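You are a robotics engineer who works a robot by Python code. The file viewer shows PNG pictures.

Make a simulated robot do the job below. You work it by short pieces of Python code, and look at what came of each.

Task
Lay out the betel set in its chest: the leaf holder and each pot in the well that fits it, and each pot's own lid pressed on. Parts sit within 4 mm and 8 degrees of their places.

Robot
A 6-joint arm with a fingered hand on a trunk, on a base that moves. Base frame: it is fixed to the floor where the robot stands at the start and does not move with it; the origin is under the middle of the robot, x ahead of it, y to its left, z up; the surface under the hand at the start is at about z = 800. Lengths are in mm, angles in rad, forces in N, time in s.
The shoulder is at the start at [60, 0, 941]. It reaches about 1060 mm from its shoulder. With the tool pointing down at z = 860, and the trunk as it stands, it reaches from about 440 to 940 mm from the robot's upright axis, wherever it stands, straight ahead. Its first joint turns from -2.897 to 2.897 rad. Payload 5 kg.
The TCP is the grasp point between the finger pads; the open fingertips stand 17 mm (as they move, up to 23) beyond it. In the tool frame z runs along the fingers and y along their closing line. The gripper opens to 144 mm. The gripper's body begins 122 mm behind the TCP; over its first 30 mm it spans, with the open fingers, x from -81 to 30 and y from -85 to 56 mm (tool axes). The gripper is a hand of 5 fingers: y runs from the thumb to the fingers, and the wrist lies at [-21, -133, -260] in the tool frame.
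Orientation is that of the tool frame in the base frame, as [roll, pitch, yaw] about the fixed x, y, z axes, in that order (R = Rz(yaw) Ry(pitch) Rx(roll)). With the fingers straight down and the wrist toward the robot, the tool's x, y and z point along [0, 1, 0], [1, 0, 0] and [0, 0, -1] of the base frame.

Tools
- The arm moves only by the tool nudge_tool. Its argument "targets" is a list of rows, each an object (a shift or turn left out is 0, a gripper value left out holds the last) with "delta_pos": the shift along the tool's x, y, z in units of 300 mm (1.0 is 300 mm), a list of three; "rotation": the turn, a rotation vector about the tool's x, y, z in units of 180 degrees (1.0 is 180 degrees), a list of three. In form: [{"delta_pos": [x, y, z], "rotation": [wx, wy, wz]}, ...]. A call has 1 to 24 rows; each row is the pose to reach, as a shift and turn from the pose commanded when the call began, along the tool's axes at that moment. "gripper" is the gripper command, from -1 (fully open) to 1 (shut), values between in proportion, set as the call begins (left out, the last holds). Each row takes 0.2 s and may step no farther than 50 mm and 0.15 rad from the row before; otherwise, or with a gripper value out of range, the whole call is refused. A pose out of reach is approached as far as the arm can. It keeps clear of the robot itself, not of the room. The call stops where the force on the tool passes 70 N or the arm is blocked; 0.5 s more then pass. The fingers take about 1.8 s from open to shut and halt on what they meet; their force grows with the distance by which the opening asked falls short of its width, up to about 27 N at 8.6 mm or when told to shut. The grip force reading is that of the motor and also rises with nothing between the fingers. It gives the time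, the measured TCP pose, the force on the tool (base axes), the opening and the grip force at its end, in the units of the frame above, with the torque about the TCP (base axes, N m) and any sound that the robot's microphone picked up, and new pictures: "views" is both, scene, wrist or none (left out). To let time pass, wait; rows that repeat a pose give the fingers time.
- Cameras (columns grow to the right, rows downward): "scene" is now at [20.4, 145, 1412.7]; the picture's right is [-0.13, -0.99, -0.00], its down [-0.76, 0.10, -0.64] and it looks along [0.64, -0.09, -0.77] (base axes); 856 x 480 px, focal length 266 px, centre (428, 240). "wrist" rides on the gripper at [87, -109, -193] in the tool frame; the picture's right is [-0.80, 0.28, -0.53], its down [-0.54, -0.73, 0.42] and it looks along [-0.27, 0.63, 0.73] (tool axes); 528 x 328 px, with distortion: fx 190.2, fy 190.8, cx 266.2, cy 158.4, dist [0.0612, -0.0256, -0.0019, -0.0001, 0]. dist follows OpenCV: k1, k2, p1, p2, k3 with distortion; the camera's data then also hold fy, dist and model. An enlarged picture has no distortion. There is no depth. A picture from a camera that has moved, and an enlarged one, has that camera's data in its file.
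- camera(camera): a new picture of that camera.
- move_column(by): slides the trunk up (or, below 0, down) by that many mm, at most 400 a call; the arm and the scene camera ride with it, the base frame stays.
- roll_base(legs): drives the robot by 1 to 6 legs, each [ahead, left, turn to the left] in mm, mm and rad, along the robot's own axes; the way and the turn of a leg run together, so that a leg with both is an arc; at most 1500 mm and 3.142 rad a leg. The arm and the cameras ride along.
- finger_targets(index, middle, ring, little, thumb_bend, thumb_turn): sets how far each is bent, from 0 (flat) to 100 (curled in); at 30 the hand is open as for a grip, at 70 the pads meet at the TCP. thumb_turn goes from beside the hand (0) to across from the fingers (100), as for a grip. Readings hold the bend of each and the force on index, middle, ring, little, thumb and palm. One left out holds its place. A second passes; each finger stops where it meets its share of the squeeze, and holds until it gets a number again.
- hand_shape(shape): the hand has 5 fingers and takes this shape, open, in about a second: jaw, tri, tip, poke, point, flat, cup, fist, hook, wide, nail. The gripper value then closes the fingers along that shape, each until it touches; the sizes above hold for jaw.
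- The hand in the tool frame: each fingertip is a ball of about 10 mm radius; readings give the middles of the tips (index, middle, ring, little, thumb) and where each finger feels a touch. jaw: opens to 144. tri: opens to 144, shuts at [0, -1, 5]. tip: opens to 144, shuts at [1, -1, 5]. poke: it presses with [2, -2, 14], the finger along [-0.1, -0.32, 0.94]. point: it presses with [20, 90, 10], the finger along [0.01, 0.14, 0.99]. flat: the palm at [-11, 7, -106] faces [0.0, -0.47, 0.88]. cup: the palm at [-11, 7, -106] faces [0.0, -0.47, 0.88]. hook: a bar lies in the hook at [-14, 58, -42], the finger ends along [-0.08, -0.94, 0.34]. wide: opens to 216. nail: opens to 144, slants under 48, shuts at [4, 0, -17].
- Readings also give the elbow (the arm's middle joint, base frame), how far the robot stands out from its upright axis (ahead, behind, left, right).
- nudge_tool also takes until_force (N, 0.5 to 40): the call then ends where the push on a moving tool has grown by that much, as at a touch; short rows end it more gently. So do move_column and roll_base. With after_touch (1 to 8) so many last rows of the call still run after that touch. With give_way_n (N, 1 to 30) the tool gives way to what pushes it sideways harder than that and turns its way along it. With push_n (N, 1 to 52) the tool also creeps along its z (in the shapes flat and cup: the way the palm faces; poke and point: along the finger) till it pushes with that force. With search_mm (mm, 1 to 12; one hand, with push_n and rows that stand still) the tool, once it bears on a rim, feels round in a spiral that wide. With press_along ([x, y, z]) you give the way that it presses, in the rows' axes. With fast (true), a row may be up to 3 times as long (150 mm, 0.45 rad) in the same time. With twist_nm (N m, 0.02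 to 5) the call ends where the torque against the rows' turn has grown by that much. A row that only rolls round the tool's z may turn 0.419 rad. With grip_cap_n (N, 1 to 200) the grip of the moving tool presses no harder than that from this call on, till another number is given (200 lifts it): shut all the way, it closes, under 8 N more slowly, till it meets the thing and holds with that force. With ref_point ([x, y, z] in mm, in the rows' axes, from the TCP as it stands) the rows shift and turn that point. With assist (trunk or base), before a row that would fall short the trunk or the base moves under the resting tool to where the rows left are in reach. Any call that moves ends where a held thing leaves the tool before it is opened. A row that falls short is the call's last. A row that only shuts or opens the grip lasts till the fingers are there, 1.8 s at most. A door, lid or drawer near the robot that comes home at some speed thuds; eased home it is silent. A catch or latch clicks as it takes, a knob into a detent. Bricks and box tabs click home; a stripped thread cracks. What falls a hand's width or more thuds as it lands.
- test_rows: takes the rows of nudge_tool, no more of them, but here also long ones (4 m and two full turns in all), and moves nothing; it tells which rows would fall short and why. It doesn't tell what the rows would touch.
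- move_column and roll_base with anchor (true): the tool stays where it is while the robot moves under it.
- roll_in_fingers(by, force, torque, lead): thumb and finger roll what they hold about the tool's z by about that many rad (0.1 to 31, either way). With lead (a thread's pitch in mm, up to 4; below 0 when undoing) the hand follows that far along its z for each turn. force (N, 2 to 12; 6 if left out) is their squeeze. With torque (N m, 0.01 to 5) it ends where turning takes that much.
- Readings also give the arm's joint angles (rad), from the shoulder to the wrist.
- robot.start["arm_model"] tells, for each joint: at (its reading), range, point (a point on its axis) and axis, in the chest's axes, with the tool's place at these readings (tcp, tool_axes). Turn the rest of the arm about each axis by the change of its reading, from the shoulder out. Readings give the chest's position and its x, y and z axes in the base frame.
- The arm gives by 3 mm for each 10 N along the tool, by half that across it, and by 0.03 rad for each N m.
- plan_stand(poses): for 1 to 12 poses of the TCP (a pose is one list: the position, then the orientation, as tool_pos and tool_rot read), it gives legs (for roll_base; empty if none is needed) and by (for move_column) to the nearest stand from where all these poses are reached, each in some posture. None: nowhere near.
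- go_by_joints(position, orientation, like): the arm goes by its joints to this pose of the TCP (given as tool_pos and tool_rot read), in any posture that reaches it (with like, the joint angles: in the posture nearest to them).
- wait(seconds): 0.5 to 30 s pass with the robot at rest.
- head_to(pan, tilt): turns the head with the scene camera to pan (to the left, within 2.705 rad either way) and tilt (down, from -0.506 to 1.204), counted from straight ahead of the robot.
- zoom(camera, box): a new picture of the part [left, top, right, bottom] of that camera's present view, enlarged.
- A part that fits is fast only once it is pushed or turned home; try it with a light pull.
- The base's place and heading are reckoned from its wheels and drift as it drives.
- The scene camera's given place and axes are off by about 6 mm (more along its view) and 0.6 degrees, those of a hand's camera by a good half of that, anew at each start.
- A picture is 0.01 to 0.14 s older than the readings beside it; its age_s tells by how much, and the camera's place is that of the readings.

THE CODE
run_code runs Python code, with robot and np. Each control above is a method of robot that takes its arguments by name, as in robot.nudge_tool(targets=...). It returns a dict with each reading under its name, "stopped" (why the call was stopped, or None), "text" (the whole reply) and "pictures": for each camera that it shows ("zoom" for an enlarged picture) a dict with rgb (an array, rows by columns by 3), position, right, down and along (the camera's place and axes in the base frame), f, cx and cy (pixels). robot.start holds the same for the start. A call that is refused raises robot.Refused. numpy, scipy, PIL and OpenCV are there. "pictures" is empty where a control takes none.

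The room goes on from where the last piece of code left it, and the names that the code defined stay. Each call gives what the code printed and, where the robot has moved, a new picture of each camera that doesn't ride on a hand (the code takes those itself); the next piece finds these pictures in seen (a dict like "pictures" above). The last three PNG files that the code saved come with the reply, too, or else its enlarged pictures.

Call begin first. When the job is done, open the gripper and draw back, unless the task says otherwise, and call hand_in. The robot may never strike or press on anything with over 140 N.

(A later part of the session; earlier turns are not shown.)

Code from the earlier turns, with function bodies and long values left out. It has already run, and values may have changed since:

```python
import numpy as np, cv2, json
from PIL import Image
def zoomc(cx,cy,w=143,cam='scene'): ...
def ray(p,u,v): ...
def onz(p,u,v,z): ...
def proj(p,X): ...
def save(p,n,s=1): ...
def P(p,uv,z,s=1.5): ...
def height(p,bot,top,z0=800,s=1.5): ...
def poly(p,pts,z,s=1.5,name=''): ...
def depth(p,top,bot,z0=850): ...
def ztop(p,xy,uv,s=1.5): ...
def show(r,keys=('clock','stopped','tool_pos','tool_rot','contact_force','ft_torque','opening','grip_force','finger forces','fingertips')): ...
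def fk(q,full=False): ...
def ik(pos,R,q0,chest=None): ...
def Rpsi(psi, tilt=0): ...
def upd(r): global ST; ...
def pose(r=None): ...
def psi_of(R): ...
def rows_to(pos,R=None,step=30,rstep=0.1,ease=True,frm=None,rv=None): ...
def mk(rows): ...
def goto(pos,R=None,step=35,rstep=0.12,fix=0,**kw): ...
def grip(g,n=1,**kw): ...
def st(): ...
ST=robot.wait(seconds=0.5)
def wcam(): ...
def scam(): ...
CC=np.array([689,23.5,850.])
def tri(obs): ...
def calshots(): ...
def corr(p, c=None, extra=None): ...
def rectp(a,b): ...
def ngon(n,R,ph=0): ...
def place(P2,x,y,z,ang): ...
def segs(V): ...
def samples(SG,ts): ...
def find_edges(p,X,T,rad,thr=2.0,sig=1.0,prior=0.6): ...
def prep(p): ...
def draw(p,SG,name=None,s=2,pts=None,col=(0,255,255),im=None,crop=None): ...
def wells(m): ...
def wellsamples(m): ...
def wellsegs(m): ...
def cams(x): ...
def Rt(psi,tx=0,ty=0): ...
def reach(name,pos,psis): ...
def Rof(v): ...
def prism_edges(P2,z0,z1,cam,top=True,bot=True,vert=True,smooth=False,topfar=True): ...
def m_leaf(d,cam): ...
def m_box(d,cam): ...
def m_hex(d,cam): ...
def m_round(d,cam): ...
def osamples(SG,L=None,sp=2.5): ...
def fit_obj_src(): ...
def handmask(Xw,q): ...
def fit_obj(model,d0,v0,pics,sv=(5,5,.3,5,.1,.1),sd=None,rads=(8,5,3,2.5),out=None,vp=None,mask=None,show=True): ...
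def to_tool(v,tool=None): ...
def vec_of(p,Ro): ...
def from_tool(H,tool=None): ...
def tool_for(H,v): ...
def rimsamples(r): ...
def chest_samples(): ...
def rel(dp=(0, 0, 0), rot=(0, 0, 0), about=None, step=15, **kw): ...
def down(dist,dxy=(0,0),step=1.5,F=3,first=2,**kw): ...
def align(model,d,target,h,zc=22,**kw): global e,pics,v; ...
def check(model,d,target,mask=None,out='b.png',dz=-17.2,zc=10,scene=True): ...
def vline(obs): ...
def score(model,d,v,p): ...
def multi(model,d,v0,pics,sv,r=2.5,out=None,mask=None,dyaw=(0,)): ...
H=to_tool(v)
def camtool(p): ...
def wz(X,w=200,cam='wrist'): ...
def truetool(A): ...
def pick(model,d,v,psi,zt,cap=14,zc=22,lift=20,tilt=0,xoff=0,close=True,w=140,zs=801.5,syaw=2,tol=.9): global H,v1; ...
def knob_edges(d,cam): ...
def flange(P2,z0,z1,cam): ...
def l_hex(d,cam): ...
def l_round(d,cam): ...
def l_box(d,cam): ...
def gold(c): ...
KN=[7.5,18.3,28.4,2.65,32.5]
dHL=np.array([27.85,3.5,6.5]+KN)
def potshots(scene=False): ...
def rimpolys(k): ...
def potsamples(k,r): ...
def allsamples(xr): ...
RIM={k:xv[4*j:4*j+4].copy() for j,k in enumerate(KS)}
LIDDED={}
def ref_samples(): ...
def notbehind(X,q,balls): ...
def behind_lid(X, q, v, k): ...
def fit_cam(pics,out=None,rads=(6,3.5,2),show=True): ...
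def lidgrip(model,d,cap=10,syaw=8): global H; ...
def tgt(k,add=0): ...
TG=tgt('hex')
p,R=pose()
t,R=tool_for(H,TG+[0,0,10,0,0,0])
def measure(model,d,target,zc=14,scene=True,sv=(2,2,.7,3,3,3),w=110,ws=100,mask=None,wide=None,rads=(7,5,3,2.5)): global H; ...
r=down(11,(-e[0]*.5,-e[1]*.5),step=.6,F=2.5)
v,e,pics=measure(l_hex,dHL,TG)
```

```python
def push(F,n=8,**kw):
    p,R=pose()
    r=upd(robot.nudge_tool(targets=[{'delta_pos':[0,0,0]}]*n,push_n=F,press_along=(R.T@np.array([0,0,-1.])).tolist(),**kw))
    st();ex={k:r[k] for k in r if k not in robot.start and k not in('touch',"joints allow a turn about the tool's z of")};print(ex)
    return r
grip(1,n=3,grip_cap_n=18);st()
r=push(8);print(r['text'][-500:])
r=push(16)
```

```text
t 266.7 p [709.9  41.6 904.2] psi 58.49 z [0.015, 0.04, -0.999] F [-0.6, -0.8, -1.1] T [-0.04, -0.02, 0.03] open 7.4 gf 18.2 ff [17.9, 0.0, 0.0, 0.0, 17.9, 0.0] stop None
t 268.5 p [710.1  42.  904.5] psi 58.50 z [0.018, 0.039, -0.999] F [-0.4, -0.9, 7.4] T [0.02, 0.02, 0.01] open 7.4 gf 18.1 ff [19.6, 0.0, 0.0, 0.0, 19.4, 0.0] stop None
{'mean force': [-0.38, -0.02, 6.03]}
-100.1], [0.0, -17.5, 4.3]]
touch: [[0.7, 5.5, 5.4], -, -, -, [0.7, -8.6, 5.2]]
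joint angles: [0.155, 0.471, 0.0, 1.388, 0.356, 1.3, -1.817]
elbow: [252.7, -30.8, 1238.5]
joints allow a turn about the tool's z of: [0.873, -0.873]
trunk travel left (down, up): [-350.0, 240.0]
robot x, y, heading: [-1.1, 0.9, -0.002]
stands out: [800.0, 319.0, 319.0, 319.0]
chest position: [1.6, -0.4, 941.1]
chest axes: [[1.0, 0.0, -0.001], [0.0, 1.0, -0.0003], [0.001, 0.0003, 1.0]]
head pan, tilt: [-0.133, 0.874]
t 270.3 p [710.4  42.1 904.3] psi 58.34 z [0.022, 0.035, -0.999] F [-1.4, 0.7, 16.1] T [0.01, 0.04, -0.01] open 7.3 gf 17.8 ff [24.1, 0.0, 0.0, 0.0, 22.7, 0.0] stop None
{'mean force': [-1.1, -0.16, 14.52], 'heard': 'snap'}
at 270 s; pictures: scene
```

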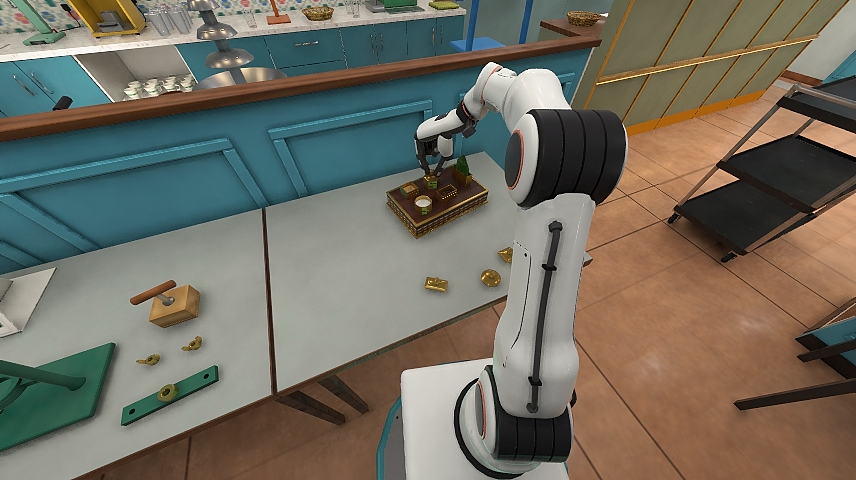

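```python
r=push(1,n=8)
C1=wz(TG[:3],60,'scene')
rel((0,0,4.5),step=1);st();r=upd(robot.wait(seconds=1));print(r['contact_force'],r.get('mean force'),r.get('heard'))
C2=wz(TG[:3],60,'scene')
Image.fromarray(np.hstack([C1['rgb'][:,150:700],C2['rgb'][:,150:700]])).save('a.png')
```

```text
t 272.1 p [710.   41.5 904.8] psi 58.45 z [0.018, 0.031, -0.999] F [0.9, -0.1, 1.0] T [0.01, -0.02, 0.03] open 7.3 gf 18.5 ff [18.6, 0.0, 0.0, 0.1, 18.6, 0.1] stop None
{'mean force': [-0.11, 0.65, 2.64]}
t 273.6 p [709.5  41.3 907.8] psi 58.57 z [0.017, 0.029, -0.999] F [-0.2, -1.1, -2.4] T [-0.01, -0.02, 0.0] open 7.2 gf 18.1 ff [17.9, 0.0, 0.0, 0.0, 17.9, 0.0] stop None
[-0.5, -0.4, -2.2] [0.19, 0.11, -1.98] None
at 275 s; pictures: scene, a.png
```

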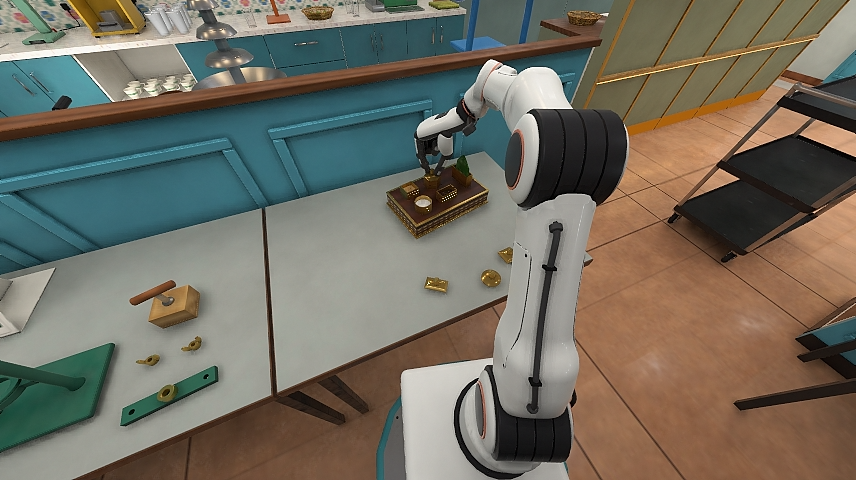

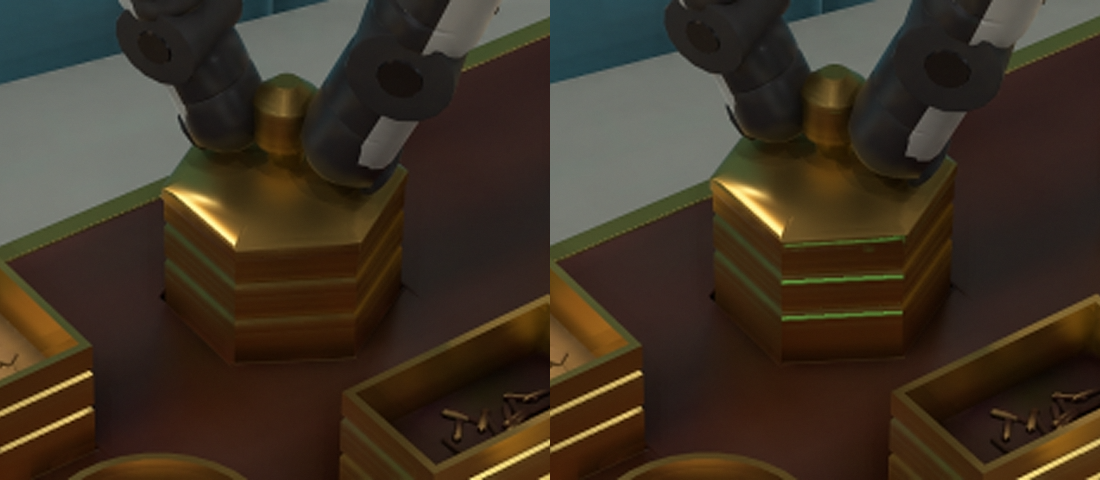

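```python
down(8,step=.7,F=4);st()
grip(0.55,n=2);st()
rel((0,0,70),step=20);st()
LIDDED['hex']=TG+[0,0,-3.5,0,0,0];HELD=None
dSL=np.array([43.0,43.0,3.5,6.5]+KN);dRL=np.array([57.2,32.8,3.5,6.5]+KN);dOL=np.array([25.9,3.5,6.5]+KN)
goto((560,-30,985),Rpsi(62),gripper=0.5)
goto((427.5,-136,920),Rpsi(62))
goto((427.5,-136,875),Rpsi(62),step=20);st();print(ST['joint angles'])
A=wz((427.5,-136,815),110)
vSL=multi(l_box,dSL,np.array([427.5,-136,801.2,21.2,0,0]),[A],(3,3,.2,2,.1,.1),r=2)
vSL,dSL=fit_obj(l_box,dSL,vSL,[A],sv=(3,3,.2,2,.1,.1),sd=[.5,.5]+[1e-3]*7,rads=(4,3,2.5),out='b.png')
pick(l_box,dSL,vSL,62,829.5,zc=14,w=110,zs=801.2,close=False,tol=.6)
```

```text
t 277.2 p [709.5  42.1 904. ] psi 58.57 z [0.017, 0.029, -0.999] F [-0.3, -0.2, 0.4] T [0.01, 0.0, -0.03] open 7.2 gf 18.3 ff [18.0, 0.1, 0.0, 0.1, 18.5, 0.1] stop stopped in row 10: the force on the tool changed by as much as was asked; the commanded pose now lies on the row's line, as far along as the tool got
t 278.9 p [709.3  41.7 904.1] psi 58.57 z [0.017, 0.029, -0.999] F [1.1, -0.2, -0.6] T [0.0, 0.0, -0.01] open 34.4 gf 0.0 ff [0.0, 0.0, 0.0, 0.0, 0.0, 0.0] stop None
t 280.5 p [710.   42.  972.9] psi 58.57 z [0.017, 0.029, -0.999] F [0.9, -0.5, 0.4] T [-0.02, -0.03, 0.02] open 34.4 gf 0.1 ff [0.0, 0.0, 0.0, 0.0, 0.0, 0.0] stop None
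t 286.2 p [ 427.1 -135.2  874. ] psi 61.78 z [-0.006, -0.001, -1.0] F [-0.5, 0.5, -0.2] T [-0.02, 0.01, -0.02] open 36.7 gf 0.1 ff [0.0, 0.0, 0.0, 0.0, 0.2, 0.1] stop None
[0.684, -0.005, 0.0, 2.068, 0.206, 1.538, -2.47]
[58, 58, 58, 38, 31, 31, 30, 29, 28]
pose [429.04, -138.19, 801.16, 20.72, -0.02, 0.03] sig [0.12, 0.09, 0.19, 0.32, 0.1, 0.1] dims [43.0, 43.0, 3.5, 6.5, 7.5, 18.3, 28.4, 2.65, 32.5] [(77, 0.25)]
pose [429.02, -138.18, 801.16, 20.78, -0.04, 0.06] sig [0.13, 0.1, 0.2, 0.34, 0.1, 0.1] dims [42.94, 42.88, 3.5, 6.5, 7.5, 18.3, 28.4, 2.65, 32.5] [(73, 0.19)]
SHORT [ 429.6 -140.8  839.8] [ 429.3 -137.6  839.5] clock: 288.1
tool_pos: [429.6, -140.8, 839.8]
tool_rot: [3.141, 0.004, 2.651]
contact_force: [0.7, 0.4, -0.2]
ft_torque: [0.0, 0.02, 0.02]
opening: 36.7
grip_force: 0.0
shape: tip
bend: [59.0, 93.0, 95.0, 96.0, 60.0, 100.0]
finger forces: [0.1, 0.0, 0.1, 0.1, 0.0, 0.1]
fingertips: [[0.4, 28.3, 5.9],
pose [429.56, -137.81, 801.19, 20.75, -0.02, 0.02] sig [0.13, 0.1, 0.19, 0.34, 0.1, 0.1] dims [42.94, 42.88, 3.5, 6.5, 7.5, 18.3, 28.4, 2.65, 32.5] [(73, 0.3)]
offset [  1.1   2.4 -10.2]
pose [430.54, -137.54, 801.2, 20.67, -0.01, 0.02] sig [0.14, 0.1, 0.2, 0.4, 0.1, 0.1] dims [42.94, 42.88, 3.5, 6.5, 7.5, 18.3, 28.4, 2.65, 32.5] [(62, 0.26)]
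offset [-0.4 -0.4  0.4]
t 289.0 p [ 430.4 -137.2  830.6] psi 62.12 z [0.002, 0.002, -1.0] F [-0.2, -0.3, -0.2] T [0.01, -0.01, 0.01] open 36.7 gf 0.1 ff [0.1, 0.0, 0.0, 0.0, 0.0, 0.0] stop None
at 289 s; pictures: scene, b.png, c.png
```

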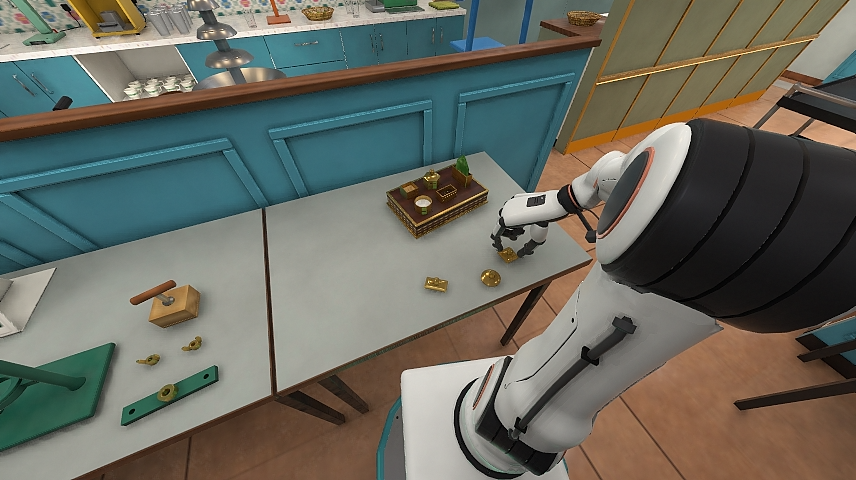

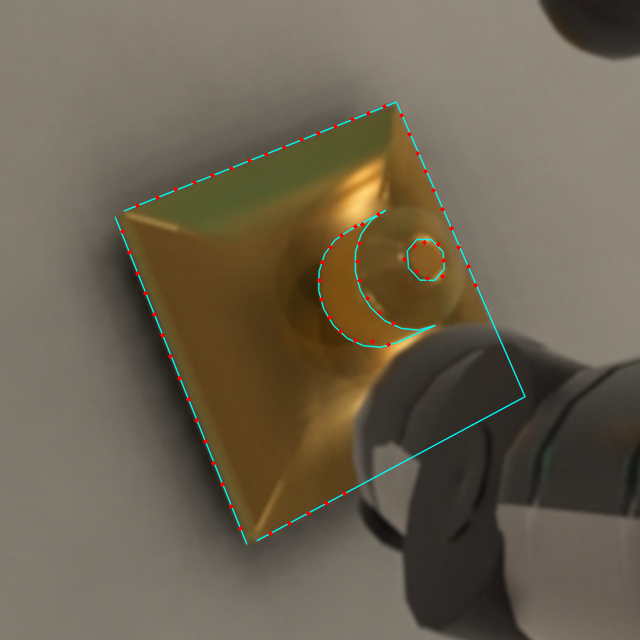

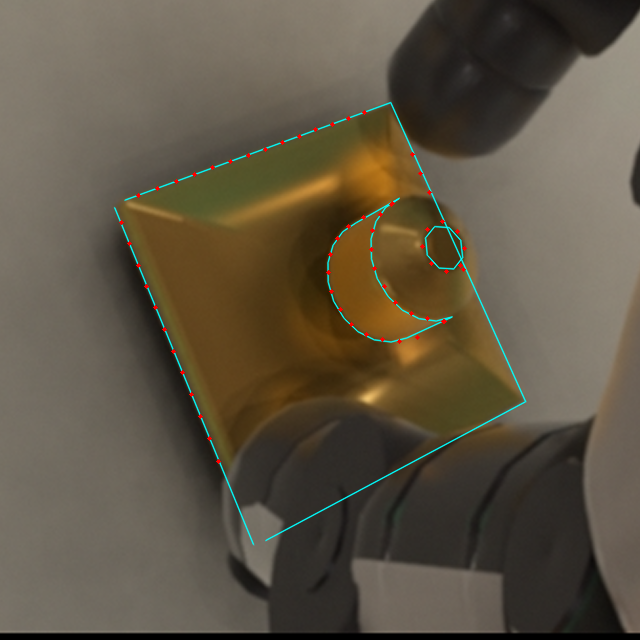

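```python
A=lidgrip(l_box,dSL)
def carry(k,TG,zc=970):
    global HELD
    HELD=k
    p,R=pose();goto((p[0]+10,p[1],zc),R,step=25)
    t,R=tool_for(H,TG+[0,0,60,0,0,0]);print(t,psi_of(R))
    goto(t,R,step=30,rstep=.1);st()
    t,R=tool_for(H,TG+[0,0,10,0,0,0]);goto(t,R,step=15,until_force=3);st()
if ST['opening']>4 and abs(from_tool(H)[4:]).max()<6:
    TG=tgt('sq',-90);carry('sq',TG)
    v,e,pics=measure(l_box,dSL,TG)
```

```text
t 291.2 p [ 429.9 -138.1  830.7] psi 62.12 z [0.005, 0.003, -1.0] F [0.1, 0.8, 0.6] T [-0.01, -0.05, 0.01] open 8.3 gf 3.0 ff [4.5, 0.0, 0.1, 0.1, 3.3, 0.1] stop None
[[2.6, 14.4, 6.1], [-12.1, -5.9, -74.4], [-34.6, -9.2, -84.4], [-52.3, -9.6, -94.1], [0.1, -17.9, 3.4]]
t 292.2 p [ 429.8 -138.   830.8] psi 62.06 z [0.005, 0.005, -1.0] F [0.6, 0.9, 3.1] T [0.05, -0.03, -0.04] open 8.2 gf 9.6 ff [10.5, 0.0, 0.0, 0.1, 9.5, 0.0] stop None
[[2.6, 14.4, 6.1], [-12.3, -4.2, -83.0], [-35.6, -6.9, -91.7], [-52.6, -7.9, -100.1], [0.5, -16.7, 3.5]] [[1.2, 9.1, 8.6], None, None, None, [0.6, -7.7, 4.0]]
t 293.5 p [ 430.4 -137.   852.3] psi 62.18 z [0.006, 0.004, -1.0] F [0.2, 0.3, -0.9] T [0.05, 0.01, -0.03] open 8.1 gf 10.0 ff [9.3, 0.0, 0.1, 0.1, 9.5, 0.0] stop None
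[35, 35, 35, 35, 31, 31, 31, 30, 18]
pose [428.17, -138.69, 824.41, 20.69, -1.4, 0.18] sig [0.3, 0.21, 0.46, 0.43, 0.59, 0.69] dims [42.94, 42.88, 3.5, 6.5, 7.5, 18.3, 28.4, 2.65, 32.5] [(45, 0.17)]
H [ 0.5 -3.1 27.9]
[670.8 120.3 967.4] 69.25078453149054
t 299.9 p [669.7 120.5 967.8] psi 69.50 z [0.003, 0.033, -0.999] F [0.5, -0.1, -0.8] T [-0.01, 0.01, -0.01] open 8.2 gf 10.0 ff [9.7, 0.0, 0.0, 0.0, 9.8, 0.0] stop None
t 302.5 p [670.7 119.1 918. ] psi 68.98 z [-0.002, 0.023, -1.0] F [-0.5, 0.6, -0.6] T [0.02, 0.06, 0.03] open 9.0 gf 10.1 ff [10.0, 0.1, 0.0, 0.0, 10.2, 0.0] stop None
cam extra [-0.5, -1.99, -1.56, -1.7, 1.15, -0.67] [(39, 0.07), (103, 0.22), (38, 0.26)]
cam extra [-2.29, 0.15, -0.08, 0.81, 0.27, -0.85] [(209, 0.13), (171, 0.14)]
pose [669.08, 119.86, 888.78, 25.15, -1.5, 0.82] sig [0.2, 0.14, 0.19, 0.36, 0.42, 0.47] dims [42.94, 42.88, 3.5, 6.5, 7.5, 18.3, 28.4, 2.65, 32.5] [(43, 0.24), (63, 0.71)]
ERR [-0.23, 1.47, 9.27, -2.6, -1.5, 0.82] H [-0.23, -2.35, 28.57]
at 303 s; pictures: scene, a.png, b.png
```

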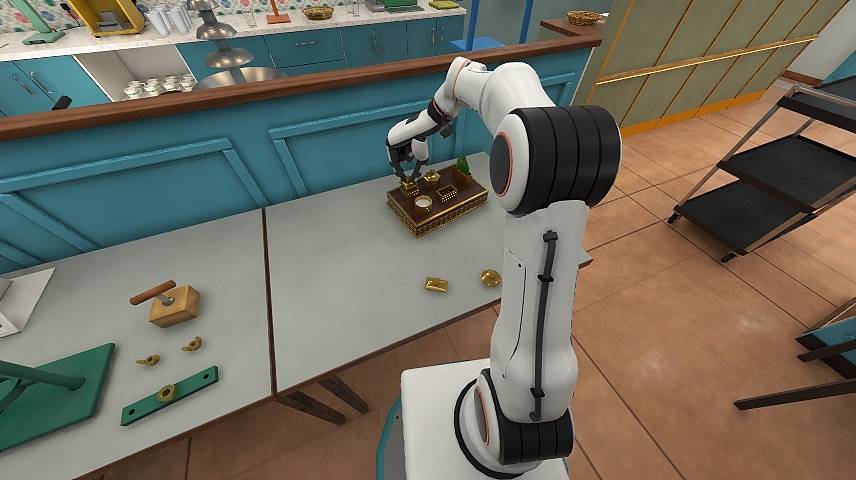

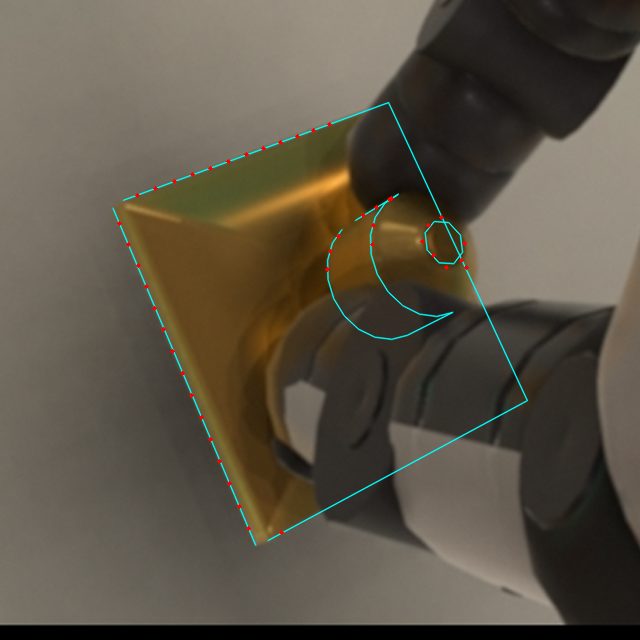

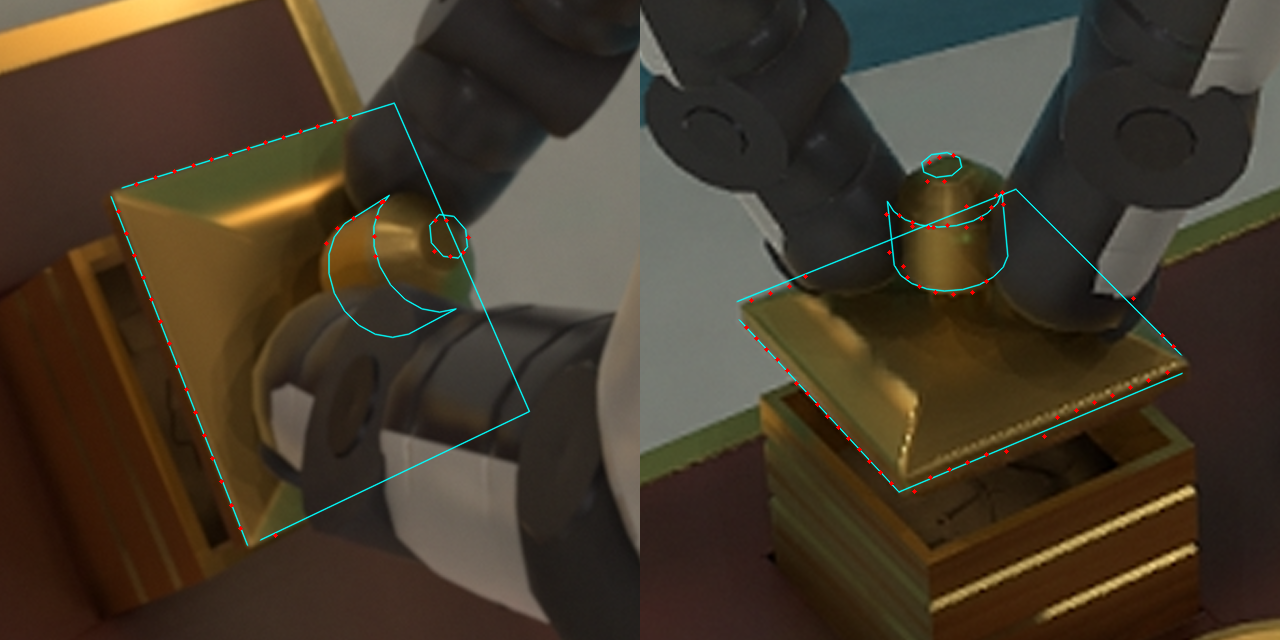

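```python
def multi2(model,d,v0,pics,sv=(3,3,1,6,6,6),out='b.png',n=14,seed=0):
    rng=np.random.default_rng(seed);best=[]
    for i in range(n):
        dv=rng.normal(size=6)*[1,1,.4,1.5,2,2]*(i>0)
        dv[0]-=np.radians(dv[5])*15;dv[1]+=np.radians(dv[4])*15
        v_,_=fit_obj(model,d,np.array(v0)+dv,pics,sv=sv,vp=v0,show=False,rads=(9,6,4,3) if i%2 else (6,4,3))
        best.append((sum(score(model,d,v_,p) for p in pics),v_))
    best.sort(key=lambda a:-a[0]);print([round(b[0]) for b in best]);print(np.array([b[1] for b in best[:4]]))
    return fit_obj(model,d,best[0][1],pics,sv=sv,vp=v0,out=out,rads=(3,2.5))[0]
v=multi2(l_box,dSL,v,pics);print(v-TG);print(ST['fingertips'],ST['touch'])
```

```text
[67, 65, 65, 65, 65, 65, 65, 65, 64, 64, 63, 63, 63, 58]
[[667.7 119.3 888.8  25.2  -0.7   1.1]
 [668.9 119.8 888.6  25.   -1.8   1.5]
 [669.  119.8 888.6  25.1  -1.5   1.4]
 [668.9 119.7 888.7  24.9  -2.    1.6]]
pose [667.76, 119.3, 888.79, 25.22, -0.66, 1.11] sig [0.18, 0.13, 0.19, 0.36, 0.39, 0.34] dims [42.94, 42.88, 3.5, 6.5, 7.5, 18.3, 28.4, 2.65, 32.5] [(48, 0.33), (67, 0.5)]
[-1.5  0.9  9.3 -2.5 -0.7  1.1]
[[1.9, 13.1, 5.5], [-12.2, -3.2, -83.4], [-36.2, -5.5, -92.6], [-51.9, -7.8, -99.8], [1.0, -16.9, 4.3]] [[2.5, 7.0, 6.4], None, None, None, [1.1, -9.6, 3.8]]
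at 303 s; pictures: b.png
```

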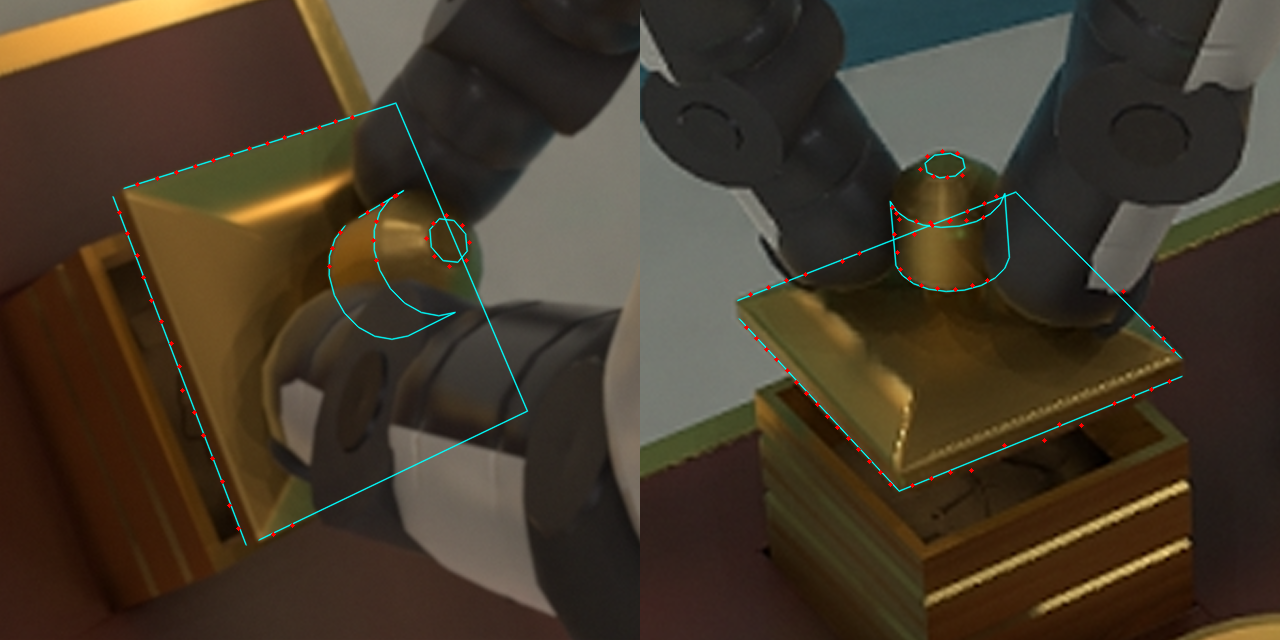

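```python
def flange(P2,z0,z1,cam):
    n=len(P2);out=[]
    for i in range(n):
        a,b=P2[i],P2[(i+1)%n];nn=np.array([b[1]-a[1],a[0]-b[0]]);nn/=np.linalg.norm(nn)
        s=nn@(cam[:2]-a)/np.linalg.norm(cam)
        if s>0: out.append((np.r_[a,z0],np.r_[b,z0]))
        if s<=0 or s>0.25: out.append((np.r_[a,z1],np.r_[b,z1]))
    return out
def remeasure(model,d,TG,n=8,sv=(3,3,1,6,6,6)):
    global v,e,H
    v=multi2(model,d,v,pics,n=n,sv=sv);H=to_tool(v,truetool(pics[0]));e=v-TG;e[3]=(e[3]+180)%360-180;print('ERR2',np.round(e,2).tolist(),'H',H[0])
remeasure(l_box,dSL,TG)
align(l_box,dSL,TG,3.5,zc=14,rads=(4,3,2.5));remeasure(l_box,dSL,TG)
```

```text
[93, 93, 92, 92, 92, 90, 69, 61]
[[667.7 119.3 888.7  25.5  -0.3   0.9]
 [667.7 119.3 888.7  25.5  -0.3   0.9]
 [667.7 119.3 888.7  25.5  -0.3   0.9]
 [667.7 119.3 888.7  25.5  -0.3   0.9]]
pose [667.72, 119.33, 888.7, 25.53, -0.25, 0.92] sig [0.16, 0.12, 0.17, 0.32, 0.37, 0.33] dims [42.94, 42.88, 3.5, 6.5, 7.5, 18.3, 28.4, 2.65, 32.5] [(60, 0.3), (101, 0.6)]
ERR2 [-1.59, 0.95, 9.19, -2.22, -0.25, 0.92] H [ 0.8 -3.3 28.6]
t 303.4 p [673.  118.7 912.3] psi 71.36 z [0.02, 0.029, -0.999] F [-0.8, 0.4, -0.9] T [-0.01, 0.01, -0.02] open 8.6 gf 10.0 ff [9.6, 0.0, 0.1, 0.0, 9.4, 0.0] stop None
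cam extra [-1.25, -1.96, -0.92, -0.62, 2.34, -0.45] [(40, 0.11), (96, 0.21), (40, 0.22)]
cam extra [-1.75, 0.82, -0.13, 0.95, 0.14, -0.7] [(204, 0.2), (170, 0.23)]
pose [670.99, 118.14, 883.05, 28.05, 0.38, -0.16] sig [0.16, 0.13, 0.17, 0.33, 0.37, 0.34] dims [42.94, 42.88, 3.5, 6.5, 7.5, 18.3, 28.4, 2.65, 32.5] [(61, 0.37), (100, 0.55)]
ERR [1.68, -0.25, 3.54, 0.29, 0.38, -0.16] H [0.85, -3.21, 28.82]
[100, 100, 100, 99, 99, 99, 95, 65]
[[671.  118.1 883.1  28.    0.3  -0.2]
 [671.  118.1 883.1  28.    0.2  -0.2]
 [671.  118.1 883.1  28.    0.3  -0.2]
 [671.  118.1 883.1  28.    0.3  -0.2]]
pose [671.0, 118.14, 883.04, 28.02, 0.34, -0.19] sig [0.16, 0.13, 0.17, 0.33, 0.37, 0.33] dims [42.94, 42.88, 3.5, 6.5, 7.5, 18.3, 28.4, 2.65, 32.5] [(60, 0.32), (101, 0.53)]
ERR2 [1.69, -0.24, 3.53, 0.27, 0.34, -0.19] H [ 0.8 -3.2 28.8]
at 303 s; pictures: scene, b.png
```

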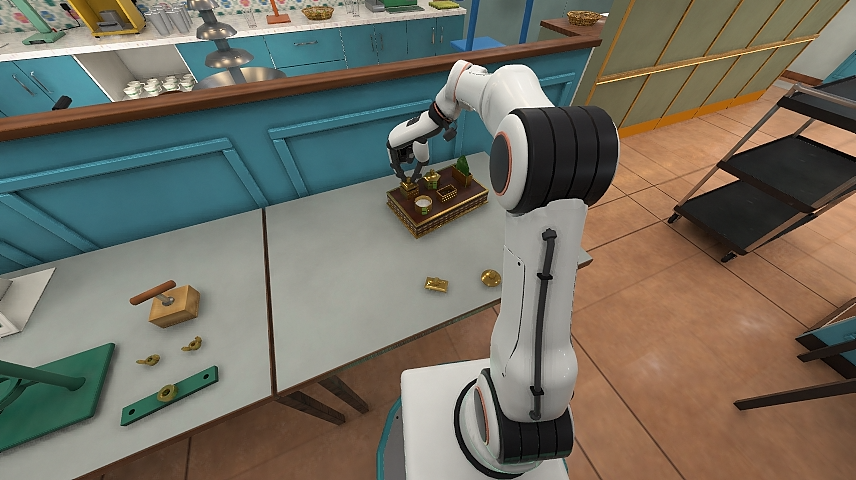

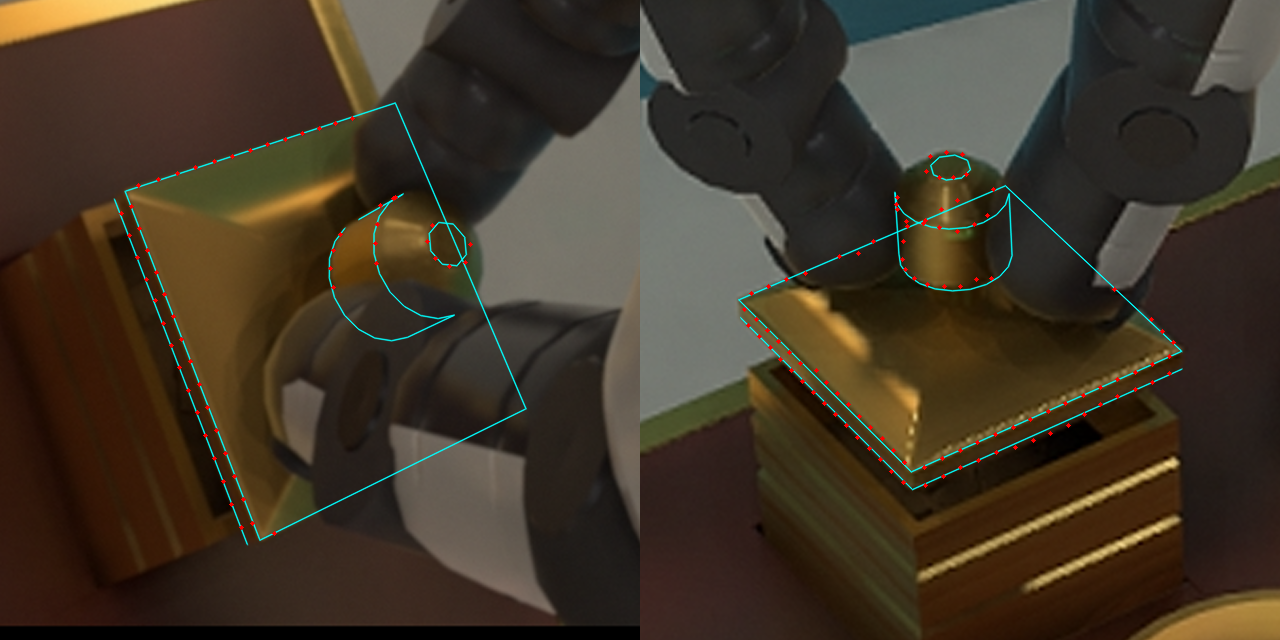

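```python
def centre(model,d,TG,h=2.5,tol=.6,n=4,**kw):
    global v,e,pics
    for i in range(n):
        if np.hypot(e[0],e[1])<tol: return True
        rel((-.8*e[0],-.8*e[1],min(0,h-e[2])*.8 if e[2]>1.5 else 1),step=1,until_force=2.5)
        v,e,pics=measure(model,d,TG,rads=(4,3,2.5),**kw)
    return np.hypot(e[0],e[1])<tol
if centre(l_box,dSL,TG):
    r=down(10,(-e[0]*.5,-e[1]*.5),step=.6,F=2.5);st()
    v,e,pics=measure(l_box,dSL,TG,rads=(4,3,2.5))
```

```text
cam extra [-1.31, -2.29, -1.58, -0.93, 2.06, -1.03] [(40, 0.11), (90, 0.19), (34, 0.23)]
cam extra [-2.57, 0.19, -0.16, 0.86, 0.29, -0.81] [(202, 0.13), (169, 0.14)]
pose [669.84, 119.08, 881.3, 29.6, 0.33, -0.37] sig [0.15, 0.13, 0.18, 0.33, 0.37, 0.36] dims [42.94, 42.88, 3.5, 6.5, 7.5, 18.3, 28.4, 2.65, 32.5] [(64, 0.22), (97, 0.57)]
ERR [0.54, 0.69, 1.79, 1.84, 0.33, -0.37] H [0.48, -2.88, 28.97]
cam extra [-1.22, -2.74, -1.64, -1.01, 2.06, -0.85] [(40, 0.12), (87, 0.19), (34, 0.27)]
cam extra [-1.6, 0.95, 0.16, 0.88, 0.23, -0.64] [(198, 0.17), (166, 0.25)]
pose [669.84, 118.82, 881.16, 29.73, 0.59, -0.61] sig [0.15, 0.13, 0.17, 0.33, 0.37, 0.33] dims [42.94, 42.88, 3.5, 6.5, 7.5, 18.3, 28.4, 2.65, 32.5] [(65, 0.26), (100, 0.52)]
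ERR [0.53, 0.43, 1.65, 1.98, 0.59, -0.61] H [0.38, -2.74, 29.13]
cam extra [-1.02, -1.31, -0.77, -0.18, 2.03, -0.4] [(39, 0.12), (87, 0.15), (30, 0.26)]
cam extra [-2.43, 0.37, 0.01, 0.83, 0.29, -0.85] [(196, 0.14), (163, 0.15)]
pose [668.67, 118.13, 881.1, 29.72, 0.25, -0.42] sig [0.16, 0.14, 0.18, 0.35, 0.39, 0.36] dims [42.94, 42.88, 3.5, 6.5, 7.5, 18.3, 28.4, 2.65, 32.5] [(63, 0.29), (100, 0.62)]
ERR [-0.64, -0.25, 1.59, 1.96, 0.25, -0.42] H [0.52, -2.91, 28.76]
cam extra [-0.91, -2.15, -0.71, -0.99, 2.33, -1.31] [(40, 0.17), (88, 0.17), (32, 0.19)]
cam extra [-2.28, 0.11, 0.15, 0.74, 0.31, -0.76] [(194, 0.16), (163, 0.17)]
pose [669.22, 118.24, 880.78, 29.79, 0.51, -0.28] sig [0.16, 0.14, 0.18, 0.34, 0.38, 0.36] dims [42.94, 42.88, 3.5, 6.5, 7.5, 18.3, 28.4, 2.65, 32.5] [(61, 0.35), (102, 0.62)]
ERR [-0.09, -0.15, 1.28, 2.04, 0.51, -0.28] H [0.38, -2.74, 29.25]
t 309.2 p [670.9 118.1 905.7] psi 71.36 z [0.018, 0.027, -0.999] F [0.6, -0.8, 0.6] T [-0.02, 0.02, -0.01] open 7.1 gf 9.9 ff [9.8, 0.0, 0.0, 0.1, 10.5, 0.0] stop stopped in row 13: the force on the tool changed by as much as was asked; the commanded pose now lies on the row's line, as far along as the tool got
cam extra [-0.77, -1.91, -0.74, -0.18, 1.72, -0.32] [(39, 0.19), (83, 0.17), (29, 0.17)]
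cam extra [-2.16, 0.15, -0.06, 0.71, 0.25, -0.74] [(178, 0.12), (148, 0.13)]
pose [668.76, 118.83, 876.4, 28.56, 0.34, 0.36] sig [0.17, 0.15, 0.18, 0.38, 0.38, 0.34] dims [42.94, 42.88, 3.5, 6.5, 7.5, 18.3, 28.4, 2.65, 32.5] [(50, 0.26), (90, 0.5)]
ERR [-0.55, 0.45, -3.11, 0.81, 0.34, 0.36] H [0.96, -3.0, 28.73]
at 309 s; pictures: scene, b.png
```

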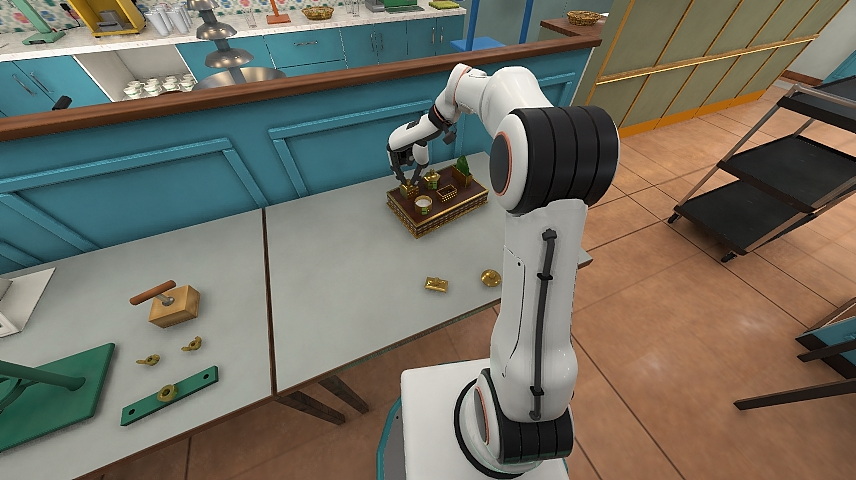

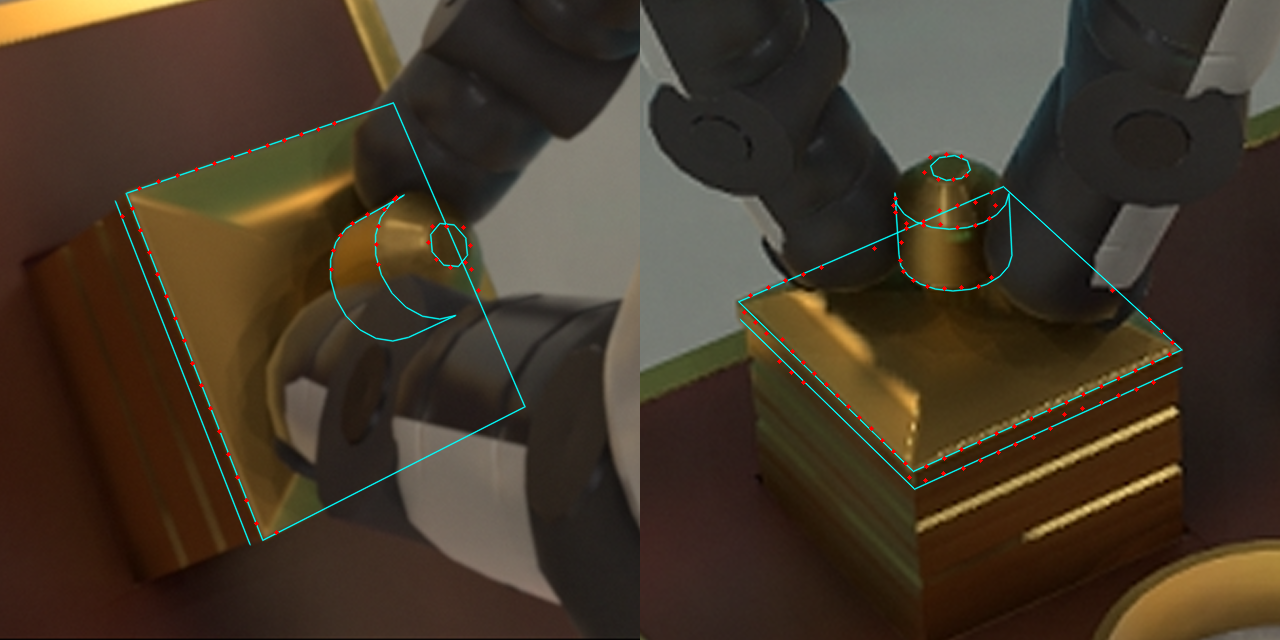

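```python
grip(1,n=3,grip_cap_n=18);st()
r=push(8)
r=push(16)
```

```text
t 309.9 p [670.8 118.3 905.4] psi 71.36 z [0.018, 0.027, -0.999] F [-0.2, -0.6, 0.2] T [-0.04, 0.03, 0.0] open 8.2 gf 18.1 ff [17.8, 0.0, 0.1, 0.0, 18.3, 0.0] stop None
t 311.7 p [670.6 118.5 905. ] psi 71.25 z [0.02, 0.029, -0.999] F [-0.6, -0.1, 5.8] T [-0.04, 0.05, 0.01] open 8.4 gf 18.1 ff [20.3, 0.0, 0.1, 0.0, 21.8, 0.0] stop None
{'mean force': [-0.21, 0.07, 6.53]}
t 313.5 p [670.6 118.6 904.8] psi 71.20 z [0.022, 0.028, -0.999] F [-0.9, -0.2, 14.9] T [-0.08, 0.05, -0.03] open 9.1 gf 17.4 ff [24.1, 0.0, 0.0, 0.1, 24.9, 0.0] stop None
{'mean force': [-0.96, -0.35, 14.32], 'heard': 'snap'}
at 314 s; pictures: scene
```

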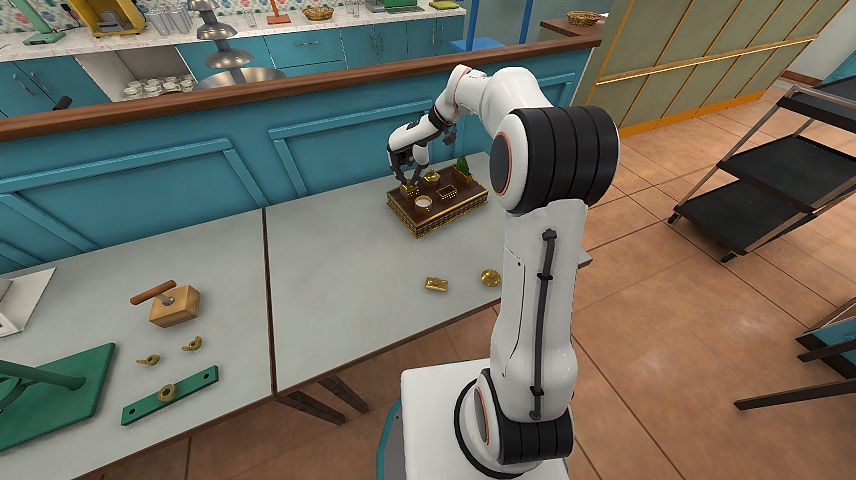

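```python
def finish(k,TG):
    global HELD
    push(1,n=8)
    rel((0,0,4.5),step=1);r=upd(robot.wait(seconds=1));print('pull test',r.get('mean force'),r.get('heard'))
    held=r['mean force'][2]<-1.2
    r=down(8,step=.7,F=4);st();print('heard',r.get('heard'))
    if held:
        grip(0.55,n=2);st()
        rel((0,0,70),step=20);st()
        LIDDED[k]=TG+[0,0,-3.5,0,0,0];HELD=None
    return held
print(finish('sq',TG))
for nm,pos,psis in [('pick',(361,77,829),(55,62,70,-45,-55,-65)),('hover',(361,77,900),(55,62,70,-45,-55,-65)),('put',(638,6,905),(103,110,118,3,-7,-17))]:
    for psi in psis:
        q2,er=ik(np.array(pos,float),Rpsi(psi),[0.2,0,0,2,.4,1.2,-2] if psi>20 else [-.3,0,0,2,-.8,1.2,1]);print(nm,psi,np.round(q2,2).tolist(),round(er,1))
```

```text
t 315.3 p [670.5 118.6 905.2] psi 71.19 z [0.02, 0.025, -0.999] F [-1.1, -0.4, 0.4] T [-0.01, 0.0, -0.02] open 9.1 gf 18.1 ff [17.6, 0.0, 0.1, 0.0, 18.9, 0.0] stop None
{'mean force': [0.05, -0.52, 2.46]}
pull test [-0.14, -0.38, -2.2] None
t 320.6 p [670.6 117.8 906.3] psi 71.19 z [0.018, 0.026, -0.999] F [1.2, 0.2, -0.1] T [0.01, -0.02, -0.03] open 9.2 gf 17.8 ff [18.4, 0.0, 0.0, 0.0, 17.9, 0.0] stop stopped in row 10: the force on the tool changed by as much as was asked; the commanded pose now lies on the row's line, as far along as the tool got
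heard None
t 322.4 p [670.6 117.6 906.3] psi 71.30 z [0.018, 0.026, -0.999] F [0.2, -0.4, 0.4] T [0.01, 0.02, 0.03] open 33.0 gf 0.1 ff [0.0, 0.1, 0.0, 0.1, 0.0, 0.0] stop None
t 324.0 p [671.1 116.9 977.5] psi 71.19 z [0.021, 0.027, -0.999] F [0.4, 0.5, 0.8] T [0.0, -0.03, 0.0] open 33.1 gf 0.0 ff [0.0, 0.1, 0.0, 0.0, 0.1, 0.0] stop None
True
pick 55 [0.18, -0.43, 0.0, 2.57, 0.49, 1.05, -1.89] 7.7
pick 62 [0.2, -0.41, 0.0, 2.56, 0.49, 1.11, -2.04] 0.0
pick 70 [0.2, -0.34, 0.0, 2.51, 0.44, 1.2, -2.19] 0.0
pick -45 [-0.68, -0.43, 0.0, 2.57, -1.09, 1.28, 1.5] 7.0
pick -55 [-0.7, -0.38, 0.0, 2.54, -1.1, 1.37, 1.62] 0.0
pick -65 [-0.7, -0.3, 0.0, 2.47, -1.09, 1.47, 1.72] 0.0
hover 55 [0.18, -0.56, 0.0, 2.47, 0.35, 1.23, -1.78] 0.0
hover 62 [0.2, -0.5, 0.0, 2.44, 0.33, 1.31, -1.94] 0.0
hover 70 [0.2, -0.44, 0.0, 2.39, 0.3, 1.4, -2.09] 0.0
hover -45 [-0.68, -0.56, 0.0, 2.47, -1.11, 1.47, 1.28] 0.0
hover -55 [-0.7, -0.47, 0.0, 2.42, -1.13, 1.58, 1.4] 0.0
hover -65 [-0.7, -0.4, 0.0, 2.36, -1.14, 1.69, 1.5] 0.0
put 103 [0.19, 0.59, 0.0, 1.19, -0.08, 2.01, -2.7] 0.0
put 110 [0.17, 0.64, 0.0, 1.12, -0.18, 2.13, -2.84] 0.0
put 118 [0.15, 0.68, 0.0, 1.04, -0.3, 2.26, -3.0] 2.2
put 3 [0.05, 0.04, 0.0, 1.94, -0.03, 0.61, -0.35] 0.0
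put -7 [-0.0, 0.03, 0.0, 1.95, -0.3, 0.61, 0.07] 0.0
put -17 [-0.05, 0.04, 0.0, 1.94, -0.56, 0.67, 0.44] 0.0
at 324 s; pictures: scene
```

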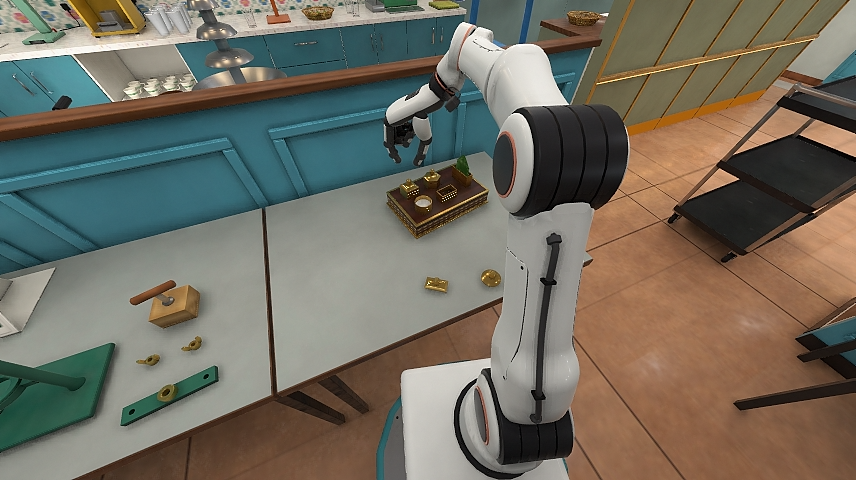

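```python
goto((600,80,985),Rpsi(0),gripper=0.5)
goto((500,80,960),Rpsi(-62))
goto((361,77,910),Rpsi(-62));st()
goto((361,77,875),Rpsi(-62),step=20);st();print(ST['joint angles'],ST['chest position'])
A=wz((361,77,815),110)
vRL=multi(l_box,dRL,np.array([361,77,801.2,69.5,0,0]),[A],(3,3,.2,2,.1,.1),r=2)
vRL,dRL=fit_obj(l_box,dRL,vRL,[A],sv=(3,3,.2,2,.1,.1),sd=[.5,.5]+[1e-3]*7,rads=(4,3,2.5),out='b.png')
pick(l_box,dRL,vRL,-62,829.5,zc=14,w=110,zs=801.2,close=False,tol=.6)
```

```text
t 333.2 p [360.6  78.5 911.6] psi -61.98 z [-0.002, 0.003, -1.0] F [0.6, 0.1, 0.0] T [-0.01, 0.02, 0.0] open 35.3 gf 0.1 ff [0.0, 0.0, 0.0, 0.0, 0.0, 0.0] stop None
t 334.2 p [361.1  77.4 874.3] psi -61.98 z [-0.002, 0.003, -1.0] F [0.2, -0.3, 0.3] T [0.02, -0.01, -0.01] open 35.3 gf 0.0 ff [0.0, 0.1, 0.0, 0.0, 0.0, 0.0] stop None
[-0.693, -0.391, 0.0, 2.424, -1.115, 1.573, 1.546] [0.1, 0.8, 940.7]
[59, 59, 58, 45, 45, 26, 22, 17, 16]
pose [363.99, 77.76, 801.18, 69.73, 0.02, -0.01] sig [0.07, 0.13, 0.2, 0.27, 0.1, 0.1] dims [57.2, 32.8, 3.5, 6.5, 7.5, 18.3, 28.4, 2.65, 32.5] [(93, 0.3)]
pose [364.01, 77.86, 801.17, 69.65, 0.04, -0.02] sig [0.08, 0.14, 0.2, 0.27, 0.1, 0.1] dims [56.76, 32.93, 3.5, 6.5, 7.5, 18.3, 28.4, 2.65, 32.5] [(94, 0.29)]
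pose [363.72, 78.21, 801.22, 69.69, 0.02, -0.0] sig [0.08, 0.15, 0.19, 0.26, 0.1, 0.1] dims [56.76, 32.93, 3.5, 6.5, 7.5, 18.3, 28.4, 2.65, 32.5] [(83, 0.49)]
offset [ -1.6   1.2 -10.2]
pose [363.29, 77.54, 801.2, 69.67, 0.02, -0.01] sig [0.08, 0.16, 0.19, 0.3, 0.1, 0.1] dims [56.76, 32.93, 3.5, 6.5, 7.5, 18.3, 28.4, 2.65, 32.5] [(75, 0.33)]
offset [-0.7  0.5  0.7]
pose [361.7, 76.71, 801.21, 69.66, 0.02, -0.01] sig [0.08, 0.15, 0.19, 0.32, 0.1, 0.1] dims [56.76, 32.93, 3.5, 6.5, 7.5, 18.3, 28.4, 2.65, 32.5] [(75, 0.47)]
offset [-0.1  0.   0.1]
t 337.6 p [363.1  79.  829.1] psi -62.50 z [-0.005, 0.006, -1.0] F [0.2, -0.6, -0.4] T [0.01, -0.04, 0.0] open 35.3 gf 0.1 ff [0.0, 0.1, 0.1, 0.1, 0.0, 0.0] stop None
at 338 s; pictures: scene, b.png, c.png
```

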